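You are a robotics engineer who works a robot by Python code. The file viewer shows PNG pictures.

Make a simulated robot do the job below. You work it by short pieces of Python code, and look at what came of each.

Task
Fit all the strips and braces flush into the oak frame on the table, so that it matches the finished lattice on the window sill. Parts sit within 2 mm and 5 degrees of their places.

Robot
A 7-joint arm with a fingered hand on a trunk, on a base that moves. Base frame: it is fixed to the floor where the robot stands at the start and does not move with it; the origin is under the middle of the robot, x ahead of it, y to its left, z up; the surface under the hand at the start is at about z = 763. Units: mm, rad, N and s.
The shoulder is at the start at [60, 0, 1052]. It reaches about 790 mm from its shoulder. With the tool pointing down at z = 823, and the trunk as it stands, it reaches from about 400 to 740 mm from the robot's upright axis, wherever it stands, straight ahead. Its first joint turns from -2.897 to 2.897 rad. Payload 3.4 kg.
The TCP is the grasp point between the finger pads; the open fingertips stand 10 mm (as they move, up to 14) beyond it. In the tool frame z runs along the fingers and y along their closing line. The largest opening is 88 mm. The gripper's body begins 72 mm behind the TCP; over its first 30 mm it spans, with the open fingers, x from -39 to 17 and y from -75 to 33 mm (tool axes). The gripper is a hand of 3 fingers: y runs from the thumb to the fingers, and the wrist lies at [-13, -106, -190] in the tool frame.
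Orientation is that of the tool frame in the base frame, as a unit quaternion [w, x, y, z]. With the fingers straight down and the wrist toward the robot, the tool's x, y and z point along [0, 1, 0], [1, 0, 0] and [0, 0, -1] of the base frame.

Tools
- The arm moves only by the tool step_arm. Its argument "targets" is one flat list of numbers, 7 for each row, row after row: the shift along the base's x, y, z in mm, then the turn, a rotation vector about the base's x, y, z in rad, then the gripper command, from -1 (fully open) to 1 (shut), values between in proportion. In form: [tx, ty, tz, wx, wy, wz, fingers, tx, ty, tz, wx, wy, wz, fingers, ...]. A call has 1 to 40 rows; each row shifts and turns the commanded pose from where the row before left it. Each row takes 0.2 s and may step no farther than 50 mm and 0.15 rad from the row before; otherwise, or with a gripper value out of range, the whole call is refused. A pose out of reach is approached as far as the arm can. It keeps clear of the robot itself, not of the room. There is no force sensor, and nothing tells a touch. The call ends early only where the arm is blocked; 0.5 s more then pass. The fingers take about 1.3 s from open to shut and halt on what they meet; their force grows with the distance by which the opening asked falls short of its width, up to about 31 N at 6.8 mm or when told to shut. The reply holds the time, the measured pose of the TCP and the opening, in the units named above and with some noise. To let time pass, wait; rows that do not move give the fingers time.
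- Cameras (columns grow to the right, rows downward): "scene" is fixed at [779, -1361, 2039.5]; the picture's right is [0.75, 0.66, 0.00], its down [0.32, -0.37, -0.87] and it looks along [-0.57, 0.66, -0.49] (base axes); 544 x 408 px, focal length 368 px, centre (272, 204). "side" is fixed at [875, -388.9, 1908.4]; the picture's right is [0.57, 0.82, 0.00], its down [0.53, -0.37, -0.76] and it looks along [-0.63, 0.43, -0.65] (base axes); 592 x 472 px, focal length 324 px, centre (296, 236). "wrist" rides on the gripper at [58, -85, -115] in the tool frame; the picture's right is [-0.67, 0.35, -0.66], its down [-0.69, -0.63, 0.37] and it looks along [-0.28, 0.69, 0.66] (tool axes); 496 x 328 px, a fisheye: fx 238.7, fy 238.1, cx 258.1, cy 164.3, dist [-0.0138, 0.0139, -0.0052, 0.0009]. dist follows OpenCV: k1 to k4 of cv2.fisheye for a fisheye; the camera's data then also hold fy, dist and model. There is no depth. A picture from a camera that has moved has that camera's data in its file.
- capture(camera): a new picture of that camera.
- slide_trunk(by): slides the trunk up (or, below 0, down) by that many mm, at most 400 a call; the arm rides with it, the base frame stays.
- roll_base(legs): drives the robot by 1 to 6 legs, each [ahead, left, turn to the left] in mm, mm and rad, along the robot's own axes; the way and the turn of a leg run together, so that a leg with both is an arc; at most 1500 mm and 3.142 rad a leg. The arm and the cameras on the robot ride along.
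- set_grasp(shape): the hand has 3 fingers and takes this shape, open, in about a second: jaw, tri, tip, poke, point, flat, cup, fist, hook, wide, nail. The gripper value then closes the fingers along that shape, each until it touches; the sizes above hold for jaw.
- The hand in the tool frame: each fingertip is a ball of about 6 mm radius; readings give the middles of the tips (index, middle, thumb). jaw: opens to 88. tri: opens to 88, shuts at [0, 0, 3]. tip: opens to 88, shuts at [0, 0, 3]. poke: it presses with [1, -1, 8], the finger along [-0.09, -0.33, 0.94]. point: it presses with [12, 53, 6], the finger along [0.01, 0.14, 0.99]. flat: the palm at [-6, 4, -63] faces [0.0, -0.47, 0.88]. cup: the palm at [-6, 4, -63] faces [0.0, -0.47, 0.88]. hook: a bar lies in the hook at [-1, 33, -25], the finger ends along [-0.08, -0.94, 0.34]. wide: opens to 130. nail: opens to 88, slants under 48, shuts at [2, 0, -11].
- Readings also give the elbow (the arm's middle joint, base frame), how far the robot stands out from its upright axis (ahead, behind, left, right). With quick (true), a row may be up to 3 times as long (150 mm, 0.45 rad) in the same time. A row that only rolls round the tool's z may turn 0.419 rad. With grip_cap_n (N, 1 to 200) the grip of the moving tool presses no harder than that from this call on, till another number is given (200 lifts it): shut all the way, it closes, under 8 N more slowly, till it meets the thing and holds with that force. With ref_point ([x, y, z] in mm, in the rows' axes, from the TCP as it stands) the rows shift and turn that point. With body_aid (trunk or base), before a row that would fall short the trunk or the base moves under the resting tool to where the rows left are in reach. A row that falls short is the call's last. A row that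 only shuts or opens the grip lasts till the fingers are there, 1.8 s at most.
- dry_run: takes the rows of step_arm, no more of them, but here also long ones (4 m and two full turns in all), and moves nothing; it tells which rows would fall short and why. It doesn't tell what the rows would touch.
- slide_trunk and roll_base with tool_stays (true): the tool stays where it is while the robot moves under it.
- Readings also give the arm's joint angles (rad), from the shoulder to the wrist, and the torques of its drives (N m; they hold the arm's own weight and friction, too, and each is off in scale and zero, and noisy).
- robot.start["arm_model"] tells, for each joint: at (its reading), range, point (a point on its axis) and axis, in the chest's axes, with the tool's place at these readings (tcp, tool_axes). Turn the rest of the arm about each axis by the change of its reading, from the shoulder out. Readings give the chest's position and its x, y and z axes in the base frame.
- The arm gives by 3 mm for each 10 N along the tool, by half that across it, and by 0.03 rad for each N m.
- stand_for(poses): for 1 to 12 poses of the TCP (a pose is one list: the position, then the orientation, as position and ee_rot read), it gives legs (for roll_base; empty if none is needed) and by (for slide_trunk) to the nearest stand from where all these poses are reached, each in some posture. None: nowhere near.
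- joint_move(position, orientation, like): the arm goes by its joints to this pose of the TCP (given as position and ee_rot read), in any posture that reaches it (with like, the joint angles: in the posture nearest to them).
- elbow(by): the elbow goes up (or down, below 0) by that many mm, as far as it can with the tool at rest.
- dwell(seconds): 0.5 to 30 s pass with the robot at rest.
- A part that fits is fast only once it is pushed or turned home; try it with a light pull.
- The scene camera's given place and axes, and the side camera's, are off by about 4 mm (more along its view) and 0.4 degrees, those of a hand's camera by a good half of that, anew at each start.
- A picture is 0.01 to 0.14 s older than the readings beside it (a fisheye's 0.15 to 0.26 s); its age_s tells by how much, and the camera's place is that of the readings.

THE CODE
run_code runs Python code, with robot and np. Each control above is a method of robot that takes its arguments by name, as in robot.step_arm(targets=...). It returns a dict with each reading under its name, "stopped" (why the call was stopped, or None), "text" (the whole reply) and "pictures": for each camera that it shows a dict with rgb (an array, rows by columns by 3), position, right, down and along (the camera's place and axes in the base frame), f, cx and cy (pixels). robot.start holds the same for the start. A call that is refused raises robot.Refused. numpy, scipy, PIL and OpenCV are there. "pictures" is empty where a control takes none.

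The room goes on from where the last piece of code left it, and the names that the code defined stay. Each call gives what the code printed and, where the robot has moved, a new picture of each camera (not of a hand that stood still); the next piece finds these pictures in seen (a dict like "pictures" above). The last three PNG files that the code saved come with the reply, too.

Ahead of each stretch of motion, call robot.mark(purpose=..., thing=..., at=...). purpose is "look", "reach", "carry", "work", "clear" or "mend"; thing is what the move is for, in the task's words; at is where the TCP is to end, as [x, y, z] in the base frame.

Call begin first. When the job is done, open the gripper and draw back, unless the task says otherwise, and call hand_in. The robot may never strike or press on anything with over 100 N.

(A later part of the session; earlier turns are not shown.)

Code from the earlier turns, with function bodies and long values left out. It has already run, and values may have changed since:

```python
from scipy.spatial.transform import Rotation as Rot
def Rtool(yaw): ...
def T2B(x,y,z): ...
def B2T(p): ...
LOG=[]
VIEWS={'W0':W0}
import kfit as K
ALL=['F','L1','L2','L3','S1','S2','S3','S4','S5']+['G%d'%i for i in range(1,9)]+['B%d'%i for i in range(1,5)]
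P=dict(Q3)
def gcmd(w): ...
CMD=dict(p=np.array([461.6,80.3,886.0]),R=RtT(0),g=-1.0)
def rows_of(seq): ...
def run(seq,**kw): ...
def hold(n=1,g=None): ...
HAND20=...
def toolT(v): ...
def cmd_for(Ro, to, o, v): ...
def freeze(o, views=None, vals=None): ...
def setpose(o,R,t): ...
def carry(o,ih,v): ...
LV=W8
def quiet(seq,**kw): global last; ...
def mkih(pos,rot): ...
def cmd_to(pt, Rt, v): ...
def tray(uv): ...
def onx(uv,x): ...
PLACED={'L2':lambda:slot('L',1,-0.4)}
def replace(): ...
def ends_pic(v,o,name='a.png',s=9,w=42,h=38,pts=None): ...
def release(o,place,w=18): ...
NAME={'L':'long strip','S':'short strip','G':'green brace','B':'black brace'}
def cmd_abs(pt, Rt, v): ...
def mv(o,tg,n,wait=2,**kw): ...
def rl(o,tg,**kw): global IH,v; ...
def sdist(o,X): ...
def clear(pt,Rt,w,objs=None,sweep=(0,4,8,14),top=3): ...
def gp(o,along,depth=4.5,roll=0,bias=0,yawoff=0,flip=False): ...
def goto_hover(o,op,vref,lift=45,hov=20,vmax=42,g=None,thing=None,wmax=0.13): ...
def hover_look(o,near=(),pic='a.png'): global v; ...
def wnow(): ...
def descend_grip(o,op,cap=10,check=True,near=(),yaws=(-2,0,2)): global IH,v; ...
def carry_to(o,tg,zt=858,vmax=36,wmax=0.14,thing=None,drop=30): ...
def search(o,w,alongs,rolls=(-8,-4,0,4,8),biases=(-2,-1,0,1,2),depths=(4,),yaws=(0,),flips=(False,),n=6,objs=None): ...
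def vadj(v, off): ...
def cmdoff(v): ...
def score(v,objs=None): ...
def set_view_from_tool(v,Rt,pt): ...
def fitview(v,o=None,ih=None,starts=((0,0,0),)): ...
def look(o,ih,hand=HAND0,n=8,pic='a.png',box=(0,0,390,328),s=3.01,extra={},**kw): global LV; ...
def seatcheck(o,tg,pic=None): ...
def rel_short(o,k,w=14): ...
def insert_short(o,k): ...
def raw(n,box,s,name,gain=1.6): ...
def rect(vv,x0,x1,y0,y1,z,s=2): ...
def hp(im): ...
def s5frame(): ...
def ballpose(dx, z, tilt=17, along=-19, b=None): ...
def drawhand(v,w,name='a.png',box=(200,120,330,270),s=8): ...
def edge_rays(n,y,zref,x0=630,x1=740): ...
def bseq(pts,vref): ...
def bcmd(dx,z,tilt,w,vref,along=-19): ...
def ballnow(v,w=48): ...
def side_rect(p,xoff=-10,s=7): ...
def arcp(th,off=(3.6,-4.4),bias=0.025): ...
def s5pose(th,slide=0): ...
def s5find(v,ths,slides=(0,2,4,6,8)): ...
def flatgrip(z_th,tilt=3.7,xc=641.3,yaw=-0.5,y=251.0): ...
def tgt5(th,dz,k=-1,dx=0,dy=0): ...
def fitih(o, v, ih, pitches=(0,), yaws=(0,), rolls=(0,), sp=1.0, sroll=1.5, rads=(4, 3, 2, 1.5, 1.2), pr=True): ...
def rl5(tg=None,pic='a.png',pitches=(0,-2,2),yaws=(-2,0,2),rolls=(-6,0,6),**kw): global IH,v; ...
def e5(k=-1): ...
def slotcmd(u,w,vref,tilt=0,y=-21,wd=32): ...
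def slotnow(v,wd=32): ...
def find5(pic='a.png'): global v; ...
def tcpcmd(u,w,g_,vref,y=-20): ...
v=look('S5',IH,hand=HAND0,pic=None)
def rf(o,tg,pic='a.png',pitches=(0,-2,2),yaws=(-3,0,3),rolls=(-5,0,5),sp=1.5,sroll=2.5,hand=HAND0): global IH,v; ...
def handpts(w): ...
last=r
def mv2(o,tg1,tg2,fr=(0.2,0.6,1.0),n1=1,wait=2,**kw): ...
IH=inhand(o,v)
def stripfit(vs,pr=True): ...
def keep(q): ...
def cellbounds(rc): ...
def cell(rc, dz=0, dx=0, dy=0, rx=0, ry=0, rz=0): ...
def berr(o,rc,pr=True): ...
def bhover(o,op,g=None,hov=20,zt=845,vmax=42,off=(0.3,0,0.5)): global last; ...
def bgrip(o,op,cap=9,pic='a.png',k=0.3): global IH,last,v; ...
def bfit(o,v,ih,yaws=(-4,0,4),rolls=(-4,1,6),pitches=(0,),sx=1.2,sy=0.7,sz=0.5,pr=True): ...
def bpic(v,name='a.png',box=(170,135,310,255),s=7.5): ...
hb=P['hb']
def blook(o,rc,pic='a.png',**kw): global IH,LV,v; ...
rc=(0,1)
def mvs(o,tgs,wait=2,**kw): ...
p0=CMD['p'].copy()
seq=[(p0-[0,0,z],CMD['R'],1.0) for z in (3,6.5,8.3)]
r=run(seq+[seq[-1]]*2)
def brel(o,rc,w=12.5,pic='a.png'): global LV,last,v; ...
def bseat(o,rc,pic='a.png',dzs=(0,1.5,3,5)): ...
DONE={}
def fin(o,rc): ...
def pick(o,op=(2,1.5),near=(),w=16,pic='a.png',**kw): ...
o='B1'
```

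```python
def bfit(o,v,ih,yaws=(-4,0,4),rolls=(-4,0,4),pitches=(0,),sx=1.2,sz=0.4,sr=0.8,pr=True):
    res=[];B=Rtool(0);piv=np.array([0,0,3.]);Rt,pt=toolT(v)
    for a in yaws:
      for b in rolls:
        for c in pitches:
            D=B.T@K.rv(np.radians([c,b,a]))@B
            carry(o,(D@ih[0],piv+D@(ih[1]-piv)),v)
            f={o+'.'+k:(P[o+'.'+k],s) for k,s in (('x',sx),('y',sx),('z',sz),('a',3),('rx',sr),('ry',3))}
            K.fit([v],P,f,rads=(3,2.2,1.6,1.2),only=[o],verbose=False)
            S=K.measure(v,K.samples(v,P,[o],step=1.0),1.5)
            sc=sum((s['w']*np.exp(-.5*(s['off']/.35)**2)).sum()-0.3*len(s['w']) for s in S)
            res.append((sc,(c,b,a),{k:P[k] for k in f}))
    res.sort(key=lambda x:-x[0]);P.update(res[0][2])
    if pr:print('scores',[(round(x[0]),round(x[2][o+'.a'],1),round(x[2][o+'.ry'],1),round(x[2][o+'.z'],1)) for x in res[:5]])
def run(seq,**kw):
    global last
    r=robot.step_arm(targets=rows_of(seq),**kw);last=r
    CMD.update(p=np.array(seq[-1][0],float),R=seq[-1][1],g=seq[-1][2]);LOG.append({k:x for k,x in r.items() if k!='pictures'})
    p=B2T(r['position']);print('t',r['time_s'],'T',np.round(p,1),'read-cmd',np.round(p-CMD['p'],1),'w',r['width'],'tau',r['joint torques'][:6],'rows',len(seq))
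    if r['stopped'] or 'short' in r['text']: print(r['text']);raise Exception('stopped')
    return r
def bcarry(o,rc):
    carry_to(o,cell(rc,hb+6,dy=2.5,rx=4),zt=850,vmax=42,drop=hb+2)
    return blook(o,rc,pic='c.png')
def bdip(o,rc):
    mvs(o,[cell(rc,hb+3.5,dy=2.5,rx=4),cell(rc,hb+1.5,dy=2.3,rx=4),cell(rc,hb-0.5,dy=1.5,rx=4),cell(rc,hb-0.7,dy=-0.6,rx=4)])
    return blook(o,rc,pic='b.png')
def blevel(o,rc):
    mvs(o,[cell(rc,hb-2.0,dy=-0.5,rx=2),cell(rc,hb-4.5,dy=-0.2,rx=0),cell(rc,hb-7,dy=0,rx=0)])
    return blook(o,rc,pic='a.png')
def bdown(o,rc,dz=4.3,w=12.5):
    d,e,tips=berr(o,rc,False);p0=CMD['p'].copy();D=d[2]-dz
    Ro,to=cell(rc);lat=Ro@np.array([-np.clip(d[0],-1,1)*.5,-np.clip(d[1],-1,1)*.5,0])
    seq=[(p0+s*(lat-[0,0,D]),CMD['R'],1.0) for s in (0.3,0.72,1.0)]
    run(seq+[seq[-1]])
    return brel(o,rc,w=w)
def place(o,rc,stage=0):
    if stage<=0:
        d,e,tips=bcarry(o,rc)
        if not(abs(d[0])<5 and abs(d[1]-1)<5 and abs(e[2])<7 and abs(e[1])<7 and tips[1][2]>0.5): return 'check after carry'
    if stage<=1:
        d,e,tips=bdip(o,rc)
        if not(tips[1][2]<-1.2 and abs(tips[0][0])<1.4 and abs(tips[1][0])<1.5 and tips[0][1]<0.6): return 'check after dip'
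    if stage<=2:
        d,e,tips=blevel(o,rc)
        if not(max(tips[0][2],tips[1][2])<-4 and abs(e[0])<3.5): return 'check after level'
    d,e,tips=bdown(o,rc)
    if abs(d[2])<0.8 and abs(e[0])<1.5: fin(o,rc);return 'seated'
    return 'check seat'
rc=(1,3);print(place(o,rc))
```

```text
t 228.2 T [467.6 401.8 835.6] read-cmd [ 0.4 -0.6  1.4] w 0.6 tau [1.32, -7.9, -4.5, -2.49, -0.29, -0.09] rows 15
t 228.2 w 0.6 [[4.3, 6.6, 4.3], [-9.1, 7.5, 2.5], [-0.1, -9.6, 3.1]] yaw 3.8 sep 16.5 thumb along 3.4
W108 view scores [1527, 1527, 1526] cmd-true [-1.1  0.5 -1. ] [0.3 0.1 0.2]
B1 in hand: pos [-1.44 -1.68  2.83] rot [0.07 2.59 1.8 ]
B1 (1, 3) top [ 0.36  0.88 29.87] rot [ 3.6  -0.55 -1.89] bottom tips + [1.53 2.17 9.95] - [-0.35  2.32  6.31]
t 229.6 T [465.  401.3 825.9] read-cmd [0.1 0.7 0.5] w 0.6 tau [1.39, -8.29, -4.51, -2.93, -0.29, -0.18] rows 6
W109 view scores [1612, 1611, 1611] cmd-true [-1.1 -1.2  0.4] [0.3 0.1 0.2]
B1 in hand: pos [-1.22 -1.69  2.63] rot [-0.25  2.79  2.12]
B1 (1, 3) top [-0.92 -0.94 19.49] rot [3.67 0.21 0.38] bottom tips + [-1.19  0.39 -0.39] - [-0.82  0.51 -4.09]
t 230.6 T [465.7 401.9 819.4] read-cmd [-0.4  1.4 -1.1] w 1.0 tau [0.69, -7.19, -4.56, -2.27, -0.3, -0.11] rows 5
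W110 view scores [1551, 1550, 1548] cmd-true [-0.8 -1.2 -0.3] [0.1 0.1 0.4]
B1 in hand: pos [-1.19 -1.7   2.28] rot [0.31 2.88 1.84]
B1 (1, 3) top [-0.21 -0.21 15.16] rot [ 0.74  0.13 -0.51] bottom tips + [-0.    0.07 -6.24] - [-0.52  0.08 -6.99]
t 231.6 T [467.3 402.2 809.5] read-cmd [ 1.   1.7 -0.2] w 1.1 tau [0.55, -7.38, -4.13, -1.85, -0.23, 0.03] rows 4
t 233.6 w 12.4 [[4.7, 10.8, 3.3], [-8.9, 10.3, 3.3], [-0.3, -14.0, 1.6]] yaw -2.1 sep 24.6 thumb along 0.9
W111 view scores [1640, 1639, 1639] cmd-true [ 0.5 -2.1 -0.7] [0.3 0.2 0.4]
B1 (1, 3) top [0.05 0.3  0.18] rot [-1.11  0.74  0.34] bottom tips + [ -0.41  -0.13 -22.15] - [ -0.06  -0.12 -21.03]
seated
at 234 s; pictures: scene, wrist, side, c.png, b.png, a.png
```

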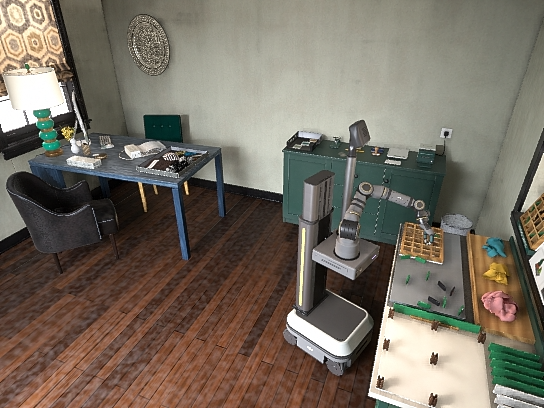

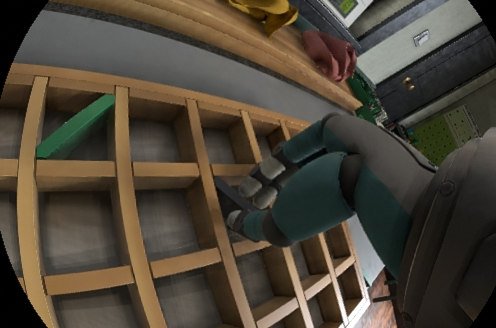

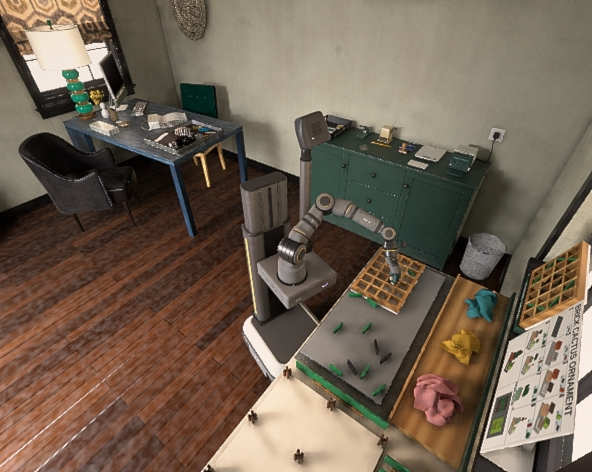

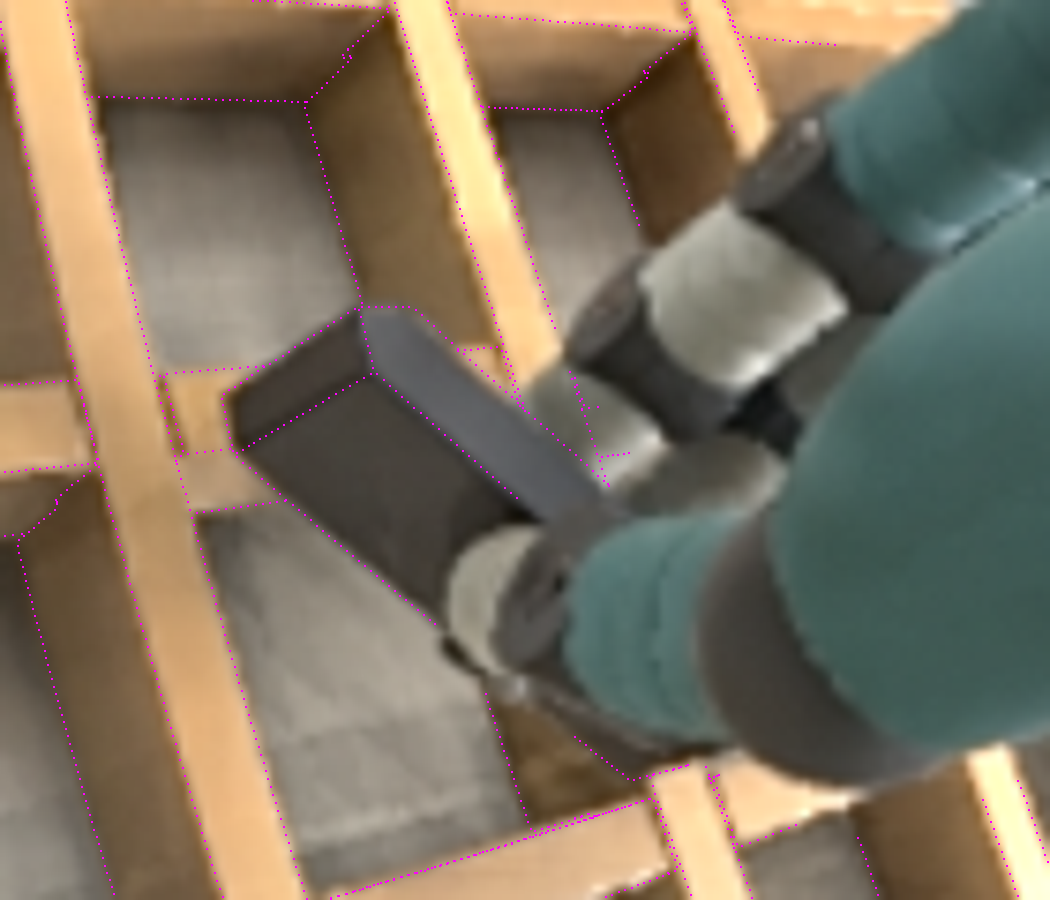

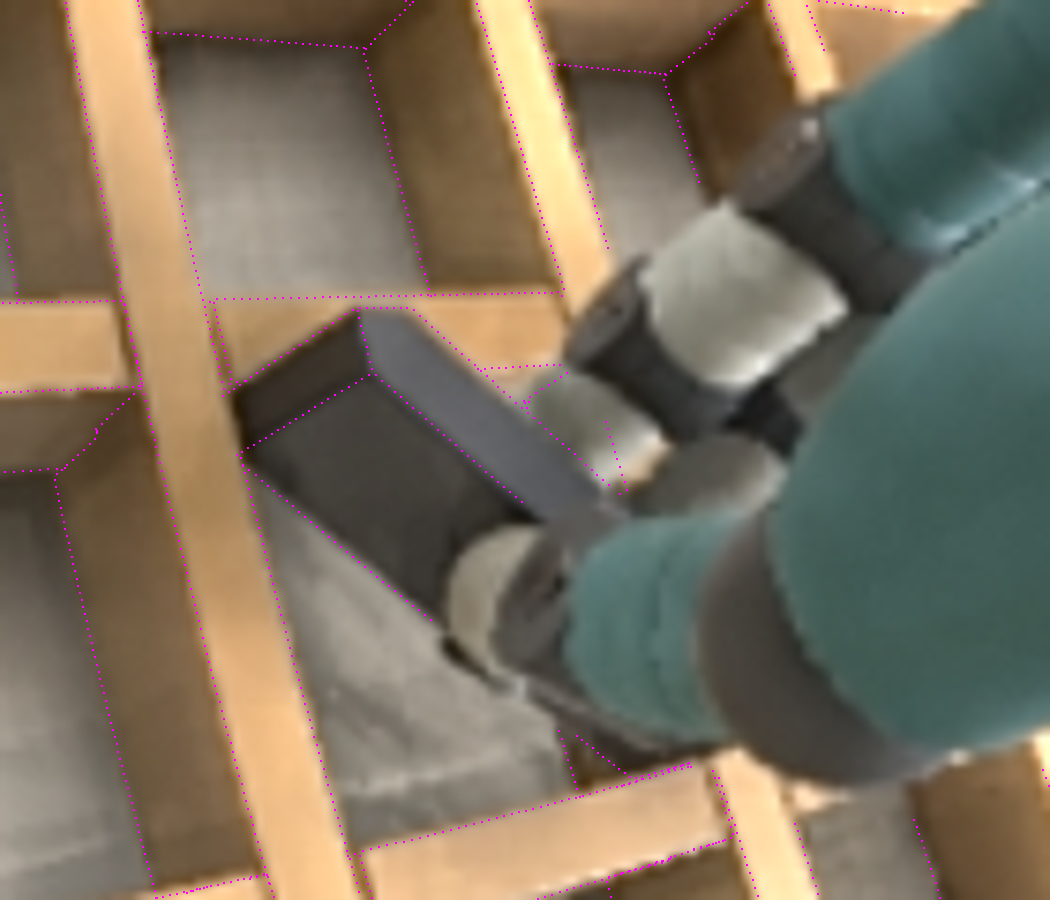

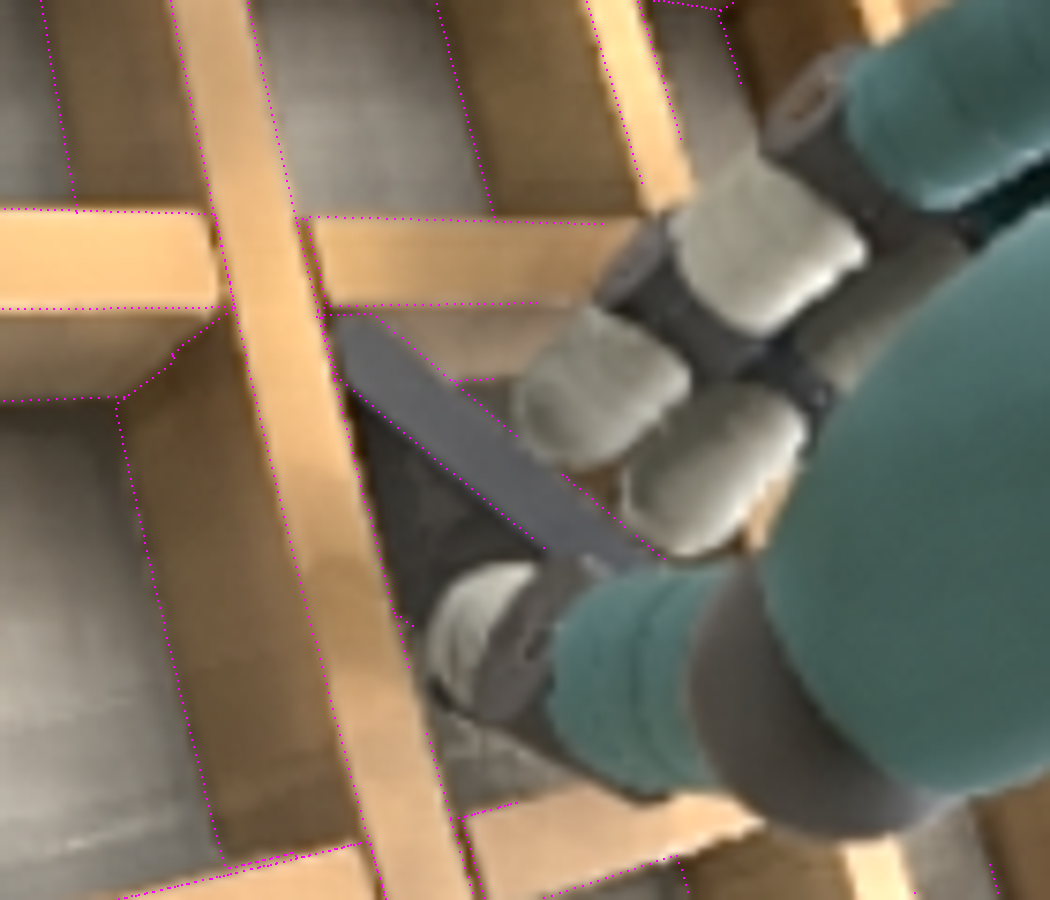

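```python
def okgrip():
    B=Rtool(0);p=B@IH[1];e=np.degrees(Rot.from_matrix(B@IH[0]).as_rotvec());return abs(p[0])<3 and 0<p[2]<5 and abs(e[1])<9 and abs(e[2])<9
o='G4';rc=(0,4);pick(o)
print(place(o,rc) if okgrip() else 'check grip')
```

```text
t 237.1 T [485.8 126.4 819.2] read-cmd [-0.1 -1.1 -1.5] w 15.4 tau [0.39, -5.72, -0.37, -4.26, 0.09, -0.32] rows 12
t 237.1 w 15.4 [[4.9, 12.9, 3.9], [-9.1, 13.2, 3.2], [0.5, -15.1, 1.7]] yaw 1.2 sep 28.1 thumb along 3.2
W112 view scores [498, 498, 498] cmd-true [1.1 0.1 0.7] [ 0.1 -0.1  0.3]
W112 n 665 med|r| 0.15 | 
G4 {'x': 485.39, 'y': 125.47, 'z': 0, 'a': -7.89, 'rx': 0.0, 'ry': 0.0}
clearance [(3.7, 'G4', 'thumb'), (26.2, 'B3', 'middle'), (71.7, 'G5', 'thumb')]
t 238.2 T [484.1 127.6 798.7] read-cmd [-1.8  0.2 -0.4] w 15.4 tau [1.22, -5.5, -0.35, -4.01, 0.17, -0.31] rows 4
t 239.6 w 2.2 [[5.8, 5.7, 4.0], [-10.6, 7.2, 3.4], [-1.1, -9.4, 1.9]] yaw 5.2 sep 15.7 thumb along 2.7
W113 view scores [376, 376, 376] cmd-true [ 0.6 -0.4  0.8] [ 0.1 -0.2  0.3]
tool z below top 1.9
scores [(63, -3.7, 3.0, -0.0), (63, -3.9, 2.8, 0.1), (63, -3.8, 2.8, 0.1), (63, -3.8, 3.0, -0.0), (63, -3.7, 2.8, 0.1)]
G4 in hand: pos [-0.17 -2.66  1.89] rot [0.27 2.83 4.46]
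G4 {'x': 484.79, 'y': 125.25, 'z': -0.01, 'a': -3.72, 'rx': 0.29, 'ry': 2.99}
t 242.5 T [520.5 355.1 831.3] read-cmd [ 1.1  0.8 -3.5] w 2.2 tau [0.77, -8.88, -4.72, -2.75, -0.19, -0.21] rows 13
t 242.5 w 2.2 [[5.8, 5.7, 4.0], [-9.0, 7.2, 2.7], [-0.1, -9.6, 1.9]] yaw 5.8 sep 15.8 thumb along 3.1
W114 view scores [813, 812, 811] cmd-true [-0.8 -0.5  2.8] [-0.1 -0.4 -0.1]
G4 in hand: pos [-0.49 -2.26  1.77] rot [-0.45  3.75  6.75]
G4 (0, 4) top [ 0.69  2.52 25.69] rot [3.17 1.05 2.66] bottom tips + [-1.07  3.64  5.56] - [1.59 3.79 2.33]
t 243.7 T [516.5 351.5 829.3] read-cmd [ 0.7  0.2 -0.9] w 1.8 tau [0.82, -8.17, -4.85, -2.55, -0.28, -0.12] rows 6
W115 view scores [856, 853, 849] cmd-true [-1.5 -1.2  0.7] [ 0.1 -0.3  0.2]
G4 in hand: pos [-0.59 -2.13  1.73] rot [-1.25  3.25  5.62]
G4 (0, 4) top [-0.08 -0.98 23.05] rot [ 3.06 -0.57 -1.46] bottom tips + [0.88 0.13 2.85] - [-0.57  0.23 -0.24]
check after dip
at 244 s; pictures: scene, wrist, side, a.png, c.png, b.png
```

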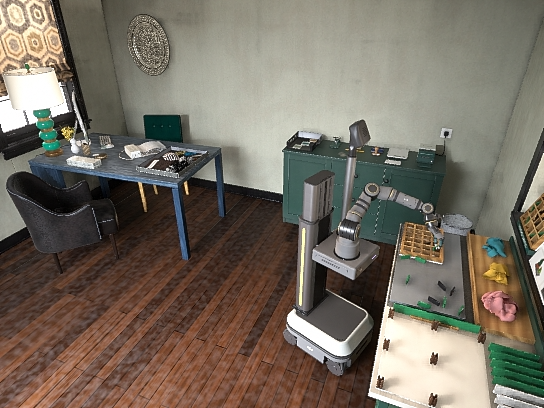

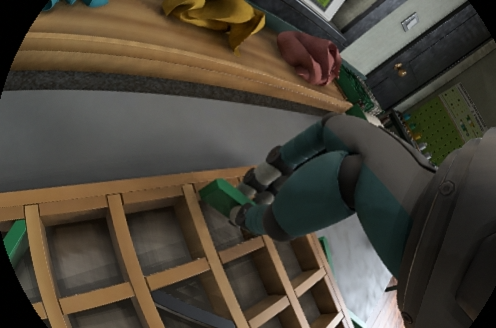

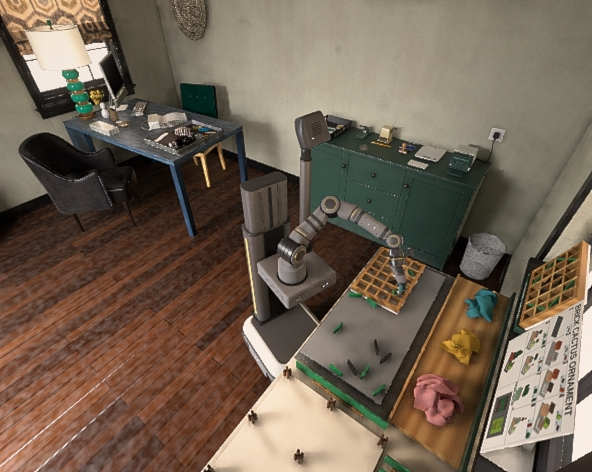

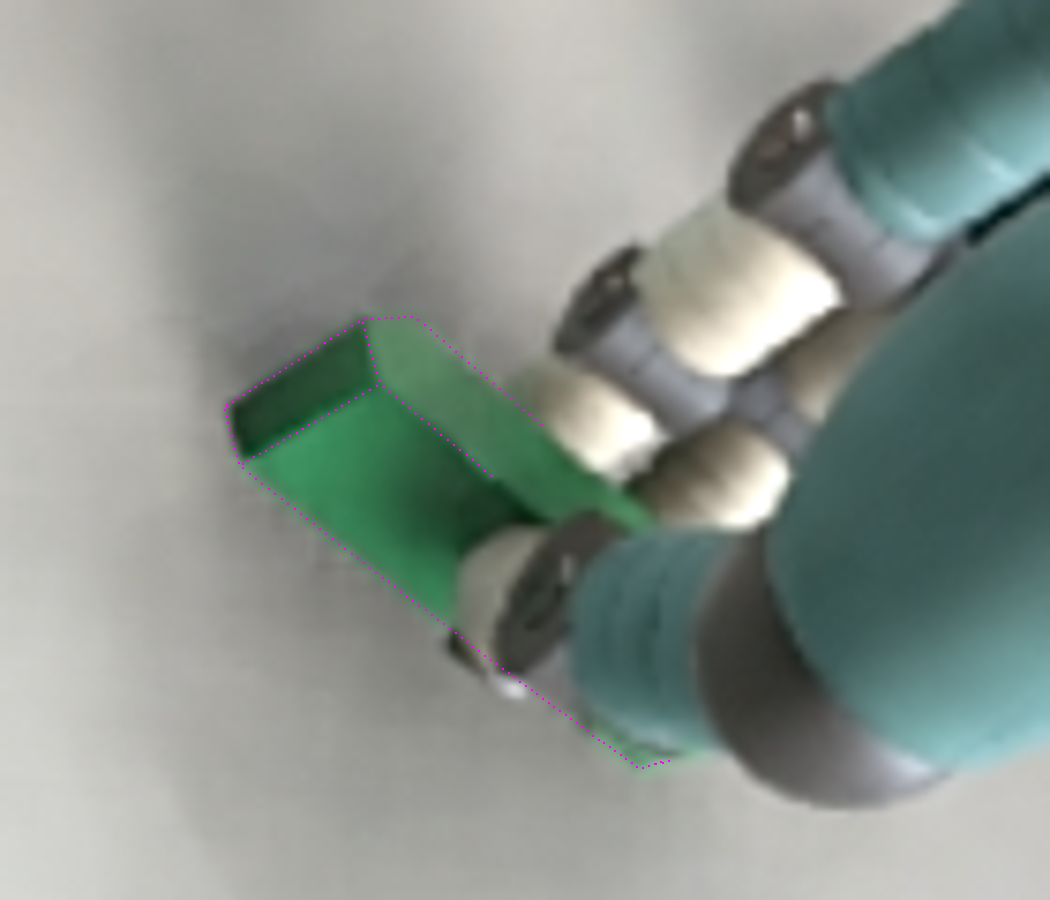

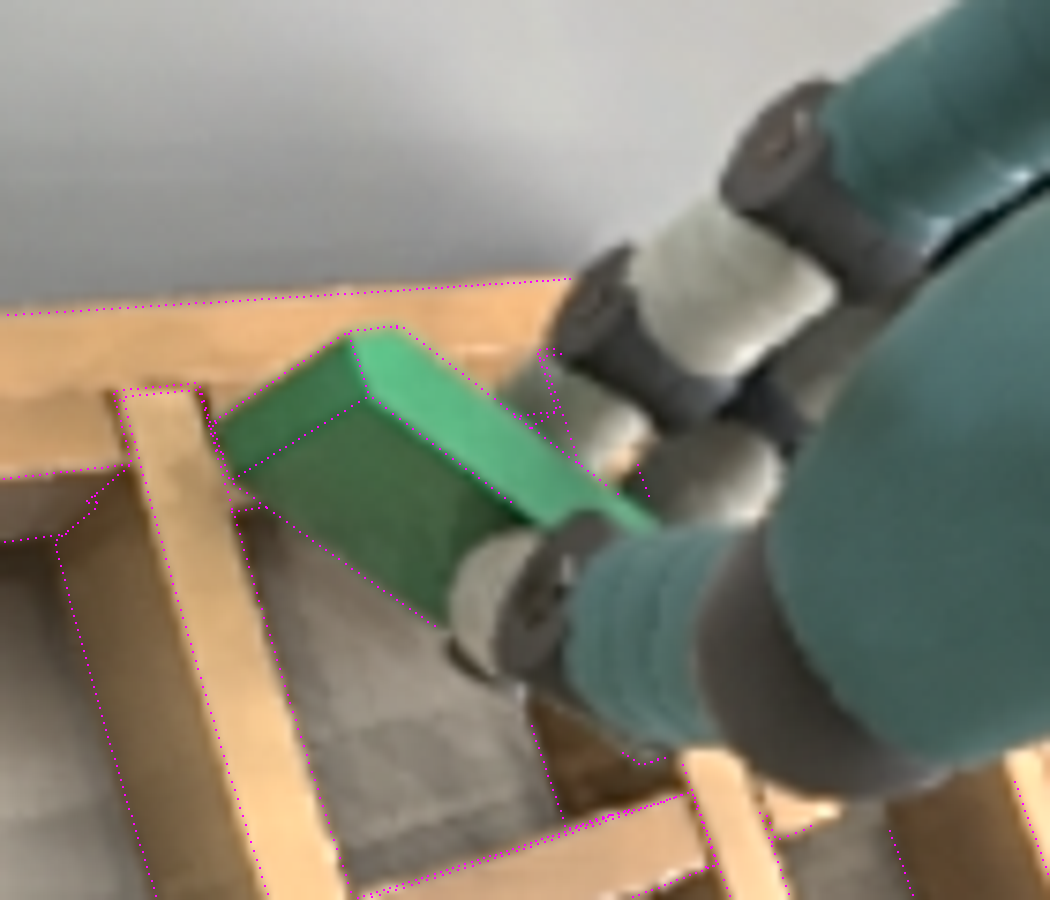

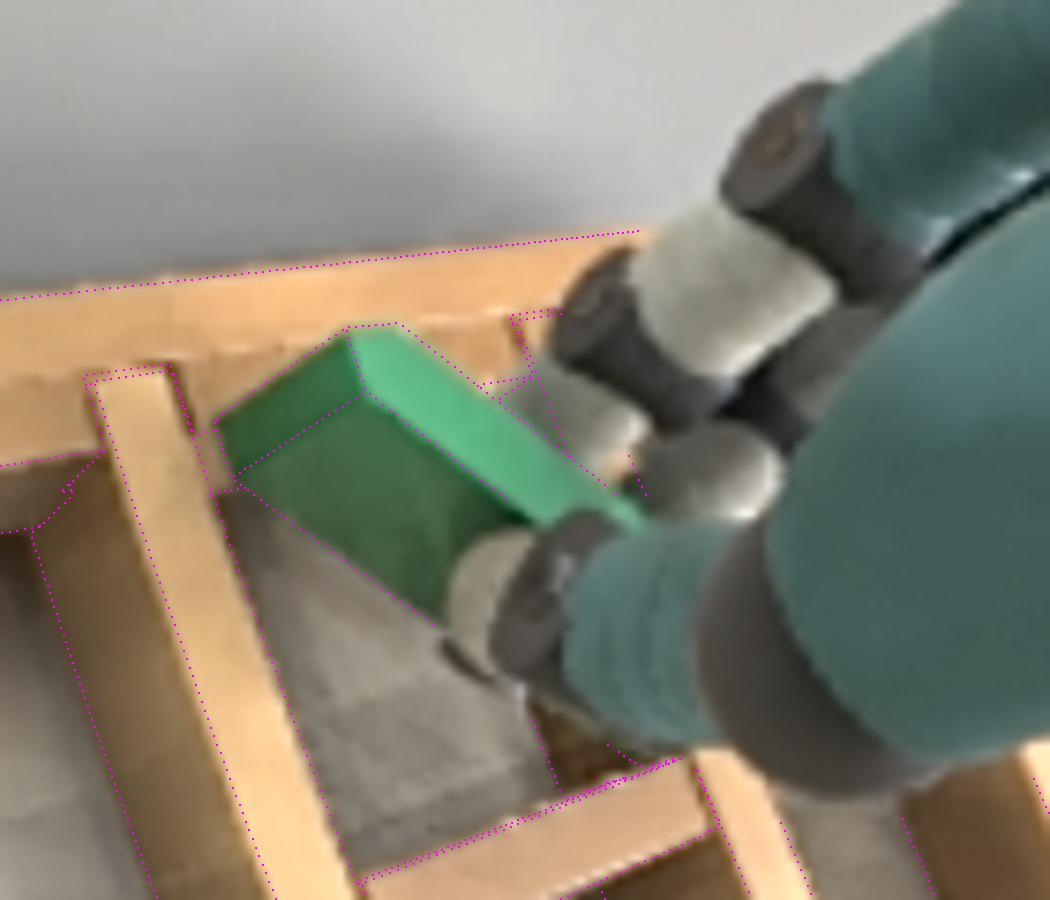

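```python
def mvs(o,tgs,wait=2,adj=(0,0,0),**kw):
    seq=[cmd_for(*t,o,LV) for t in tgs];seq=[(a+adj,b,CMD['g']) for a,b in seq]
    return run(seq+[seq[-1]]*wait,**kw)
def bdip(o,rc):
    adj=np.array([0,0,0.8*(0.5-cmdoff(LV)[0][2])])
    mvs(o,[cell(rc,hb+3.5,dy=2.5,rx=4),cell(rc,hb+1.5,dy=2.3,rx=4),cell(rc,hb-0.5,dy=1.5,rx=4),cell(rc,hb-0.7,dy=-0.7,rx=4)],adj=adj)
    return blook(o,rc,pic='b.png')
def dipok(tips): return tips[1][2]<-1.2 and abs(tips[0][0])<1.4 and abs(tips[1][0])<1.5 and tips[0][1]<0.6
def bdip2(o,rc):
    mvs(o,[cell(rc,hb+0.3,dy=0.5,rx=3.5),cell(rc,hb-0.9,dy=-0.6,rx=3.5)]);return blook(o,rc,pic='b.png')
d,e,tips=bdip2(o,rc)
print(place(o,rc,2) if dipok(tips) else 'check')
```

```text
t 244.7 T [515.5 350.7 826.1] read-cmd [ 0.3 -0.  -1.9] w 1.8 tau [1.19, -8.02, -4.62, -3.12, -0.27, -0.09] rows 4
W116 view scores [927, 870, 863] cmd-true [-1.  -1.   1.5] [ 0.  -0.6  0.2]
G4 in hand: pos [-0.29 -1.99  1.62] rot [-0.53  3.39  6.87]
G4 (0, 4) top [ 0.1  -2.26 19.94] rot [4.07 0.24 1.24] bottom tips + [-0.62 -0.79  0.27] - [ 0.62 -0.63 -3.83]
t 245.8 T [515.4 351.7 820.8] read-cmd [-1.2 -0.5 -1.8] w 1.8 tau [1.25, -8.38, -4.41, -2.91, -0.26, -0.04] rows 5
W117 view scores [848, 846, 846] cmd-true [-0.8 -1.4  1.1] [ 0.1 -0.3  0.6]
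G4 in hand: pos [-0.48 -2.17  1.52] rot [-0.45  2.97  6.29]
G4 (0, 4) top [-0.66 -0.1  15.07] rot [ 0.17 -0.63 -0.95] bottom tips + [ 0.06 -0.04 -6.62] - [-0.9  -0.03 -6.8 ]
t 246.8 T [516.9 352.7 811.9] read-cmd [0.  0.7 0. ] w 1.8 tau [0.34, -8.17, -4.02, -1.98, -0.17, 0.16] rows 4
t 248.6 w 9.4 [[5.4, 11.0, 3.9], [-8.6, 12.4, 3.8], [0.8, -13.1, 2.8]] yaw 5.7 sep 24.4 thumb along 4.9
W118 view scores [839, 837, 770] cmd-true [-0.1 -1.2  1. ] [ 0.3 -0.4  0.6]
G4 (0, 4) top [ 0.15  0.32 -0.81] rot [-0.01  0.56 -0.43] bottom tips + [  0.16   0.32 -22.59] - [ -0.28   0.32 -22.58]
check seat
at 249 s; pictures: scene, wrist, side, b.png, a.png
```

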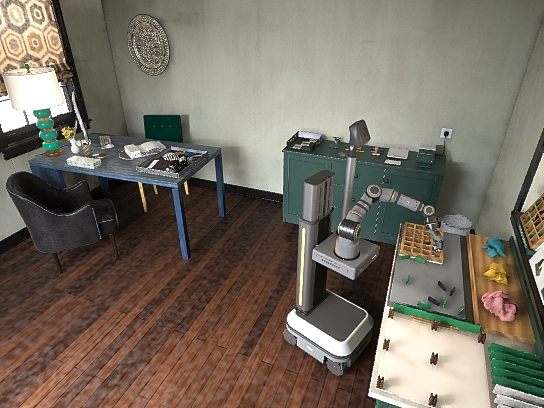

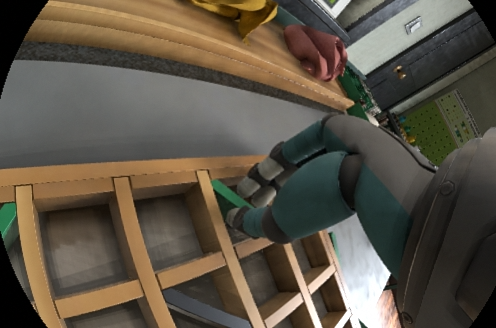

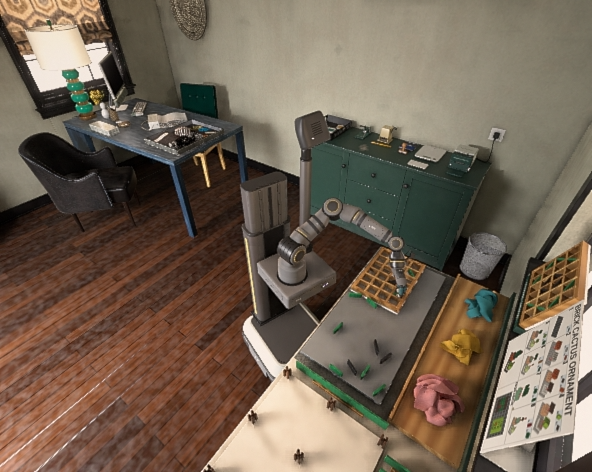

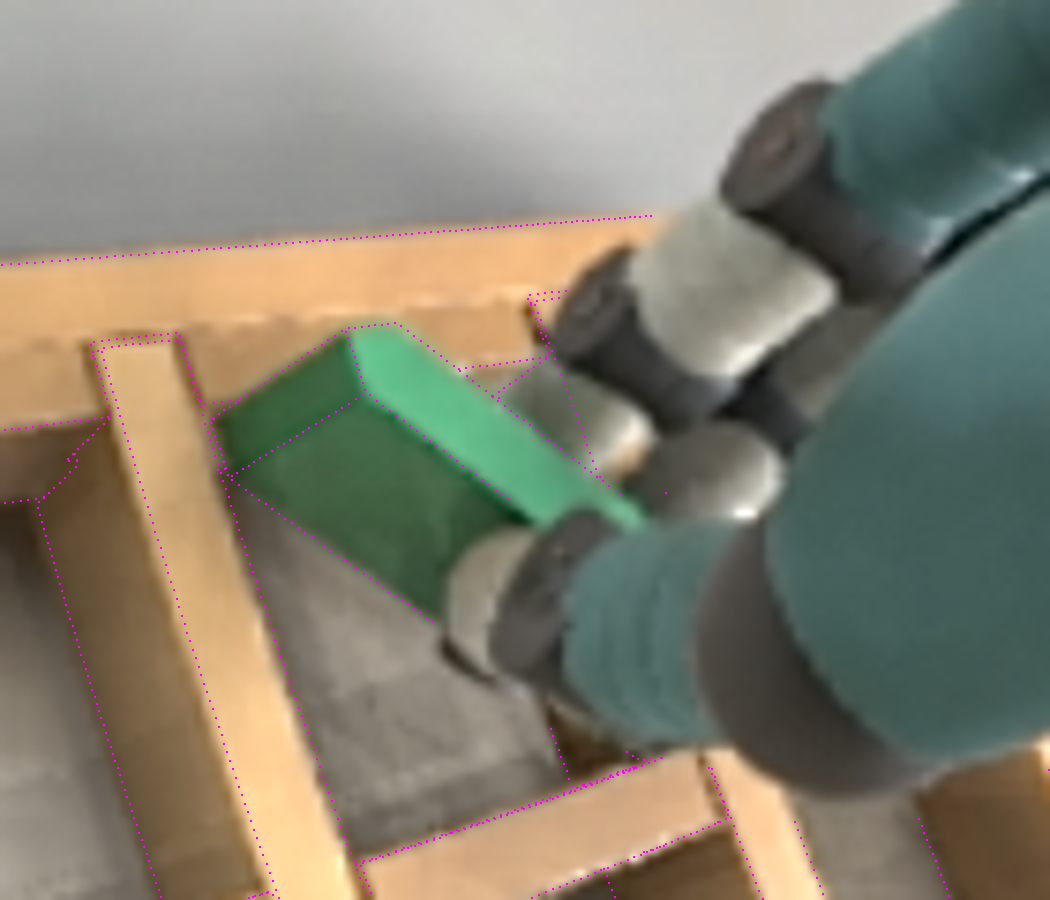

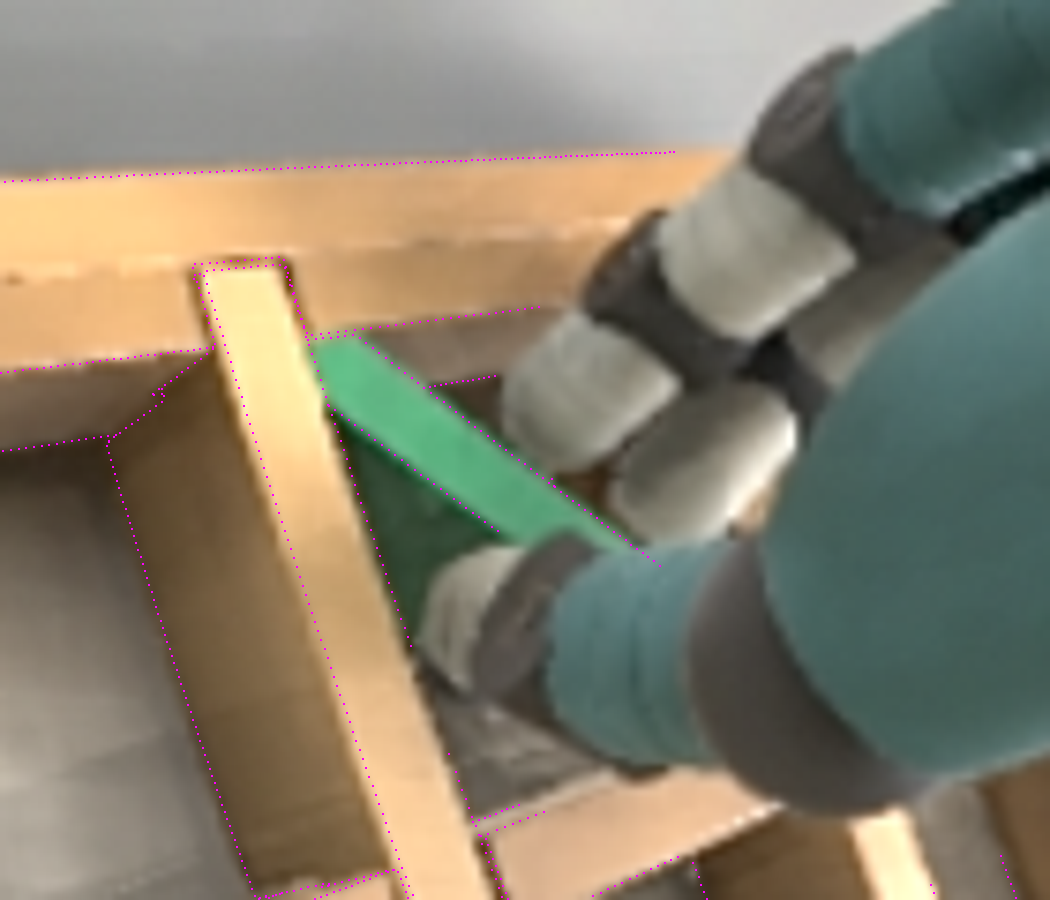

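```python
fin(o,rc)
def place(o,rc,stage=0):
    if stage<=0:
        d,e,tips=bcarry(o,rc)
        if not(abs(d[0])<5 and abs(d[1]-1)<5 and abs(e[2])<7 and abs(e[1])<7 and tips[1][2]>0.5): return 'check after carry'
    if stage<=1:
        d,e,tips=bdip(o,rc)
        if not dipok(tips) and abs(tips[0][0])<2.5 and abs(tips[1][0])<2.5 and cmdoff(LV)[0][2]>-1.2: d,e,tips=bdip2(o,rc)
        if not dipok(tips): return 'check after dip'
    if stage<=2:
        d,e,tips=blevel(o,rc)
        if not(max(tips[0][2],tips[1][2])<-4 and abs(e[0])<3.5): return 'check after level'
    d,e,tips=bdown(o,rc)
    if -1.3<d[2]<0.8 and abs(e[0])<1.5: fin(o,rc);return 'seated'
    return 'check seat'
o='B3';rc=(1,2);pick(o,near=('B2',))
print(place(o,rc) if okgrip() else 'check grip')
```

```text
t 252.3 T [553.3  74.1 821.7] read-cmd [1.2 1.1 1. ] w 14.7 tau [0.23, -10.22, -0.18, -4.26, 0.53, 0.09] rows 18
t 252.3 w 14.7 [[4.8, 13.2, 2.9], [-9.5, 13.7, 3.1], [0.1, -14.5, 3.7]] yaw 2.0 sep 27.8 thumb along 3.4
W119 view scores [151, 150, 97] cmd-true [-4.3 -3.   1.5] [0.9 0.3 0.4]
W119 n 272 med|r| 0.20 | 
B3 {'x': 553.81, 'y': 69.93, 'z': 0, 'a': 38.33, 'rx': 0.0, 'ry': 0.0}
B2 {'x': 601.21, 'y': 50.31, 'z': 0, 'a': -18.08, 'rx': 0.0, 'ry': 0.0}
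clearance [(3.6, 'B3', 'thumb'), (21.0, 'B2', 'middle'), (70.9, 'G7', 'thumb')]
t 253.5 T [552.   71.4 799.6] read-cmd [0.8 0.6 0.3] w 14.7 tau [1.22, -10.69, -0.08, -4.53, 0.47, 0.06] rows 4
t 254.9 w 2.1 [[4.7, 7.9, 4.1], [-9.5, 7.2, 3.2], [-0.3, -7.9, 2.8]] yaw -2.8 sep 15.5 thumb along 1.3
W120 view scores [154, 154, 154] cmd-true [-1.3  0.2  0.6] [-0.   0.3 -0.1]
tool z below top 1.4
scores [(66, 38.1, -0.4, 0.5), (61, 38.4, 2.6, 0.3), (61, 38.4, 2.5, 0.4), (61, 38.4, 2.3, 0.4), (61, 38.4, 2.4, 0.4)]
B3 in hand: pos [ 0.56 -0.02  1.9 ] rot [ 0.12 -0.15 -0.34]
B3 {'x': 552.91, 'y': 71.0, 'z': 0.49, 'a': 38.08, 'rx': -0.05, 'ry': -0.39}
t 258.9 T [464.1 452.5 834.4] read-cmd [2.3 0.5 0.1] w 2.9 tau [1.45, -8.24, 0.54, -5.02, 0.27, -0.07] rows 16
t 258.9 w 2.9 [[5.7, 7.7, 2.5], [-9.5, 7.2, 3.2], [-0.3, -7.9, 2.8]] yaw -1.9 sep 15.4 thumb along 1.1
W121 view scores [1681, 1681, 1680] cmd-true [-0.6 -0.3 -0.6] [0.1 0.1 0.3]
B3 in hand: pos [ 0.62 -0.    1.89] rot [-0.3   0.89  0.9 ]
B3 (1, 2) top [-0.09  1.85 28.91] rot [3.62 1.22 0.88] bottom tips + [-0.99  3.17  9.01] - [-0.14  3.29  5.35]
t 260.1 T [465.3 449.6 828.4] read-cmd [0.6 0.2 1.1] w 3.4 tau [1.66, -8.59, -0.2, -4.56, 0.13, -0.23] rows 6
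W122 view scores [1740, 1738, 1737] cmd-true [ 0.5  0.3 -0.5] [0.4 0.3 0.4]
B3 in hand: pos [0.73 0.23 1.83] rot [-0.34  0.5   0.81]
B3 (1, 2) top [-1.03 -1.61 21.72] rot [ 3.6  -0.27 -0.16] bottom tips + [-0.85 -0.3   1.8 ] - [-1.01 -0.19 -1.83]
t 261.2 T [465.  451.1 818.6] read-cmd [ 0.6 -0.1 -1.8] w 3.4 tau [1.01, -8.05, 0.29, -4.28, 0.22, -0.22] rows 5
W123 view scores [1762, 1762, 1761] cmd-true [0.2 0.8 0.3] [0.2 0.3 0.4]
B3 in hand: pos [0.88 0.12 1.54] rot [-0.29  1.87  1.29]
B3 (1, 2) top [-0.06 -0.74 13.75] rot [0.22 1.19 0.47] bottom tips + [-0.75 -0.66 -7.91] - [-0.28 -0.66 -8.13]
t 262.2 T [464.  452.6 810. ] read-cmd [-0.2  1.1 -1. ] w 3.4 tau [1.53, -7.94, 0.57, -3.98, 0.27, -0.24] rows 4
t 263.8 w 10.6 [[5.8, 11.7, 4.7], [-9.1, 11.4, 1.8], [-1.2, -13.0, 3.4]] yaw -1.2 sep 24.6 thumb along -0.0
W124 view scores [1758, 1758, 1757] cmd-true [ 1.   1.3 -0.2] [0.2 0.4 0.3]
B3 (1, 2) top [0.07 0.29 0.19] rot [-0.2  -0.23 -0.04] bottom tips + [  0.18   0.21 -21.69] - [  0.14   0.21 -21.48]
seated
at 264 s; pictures: scene, wrist, side, c.png, b.png, a.png
```

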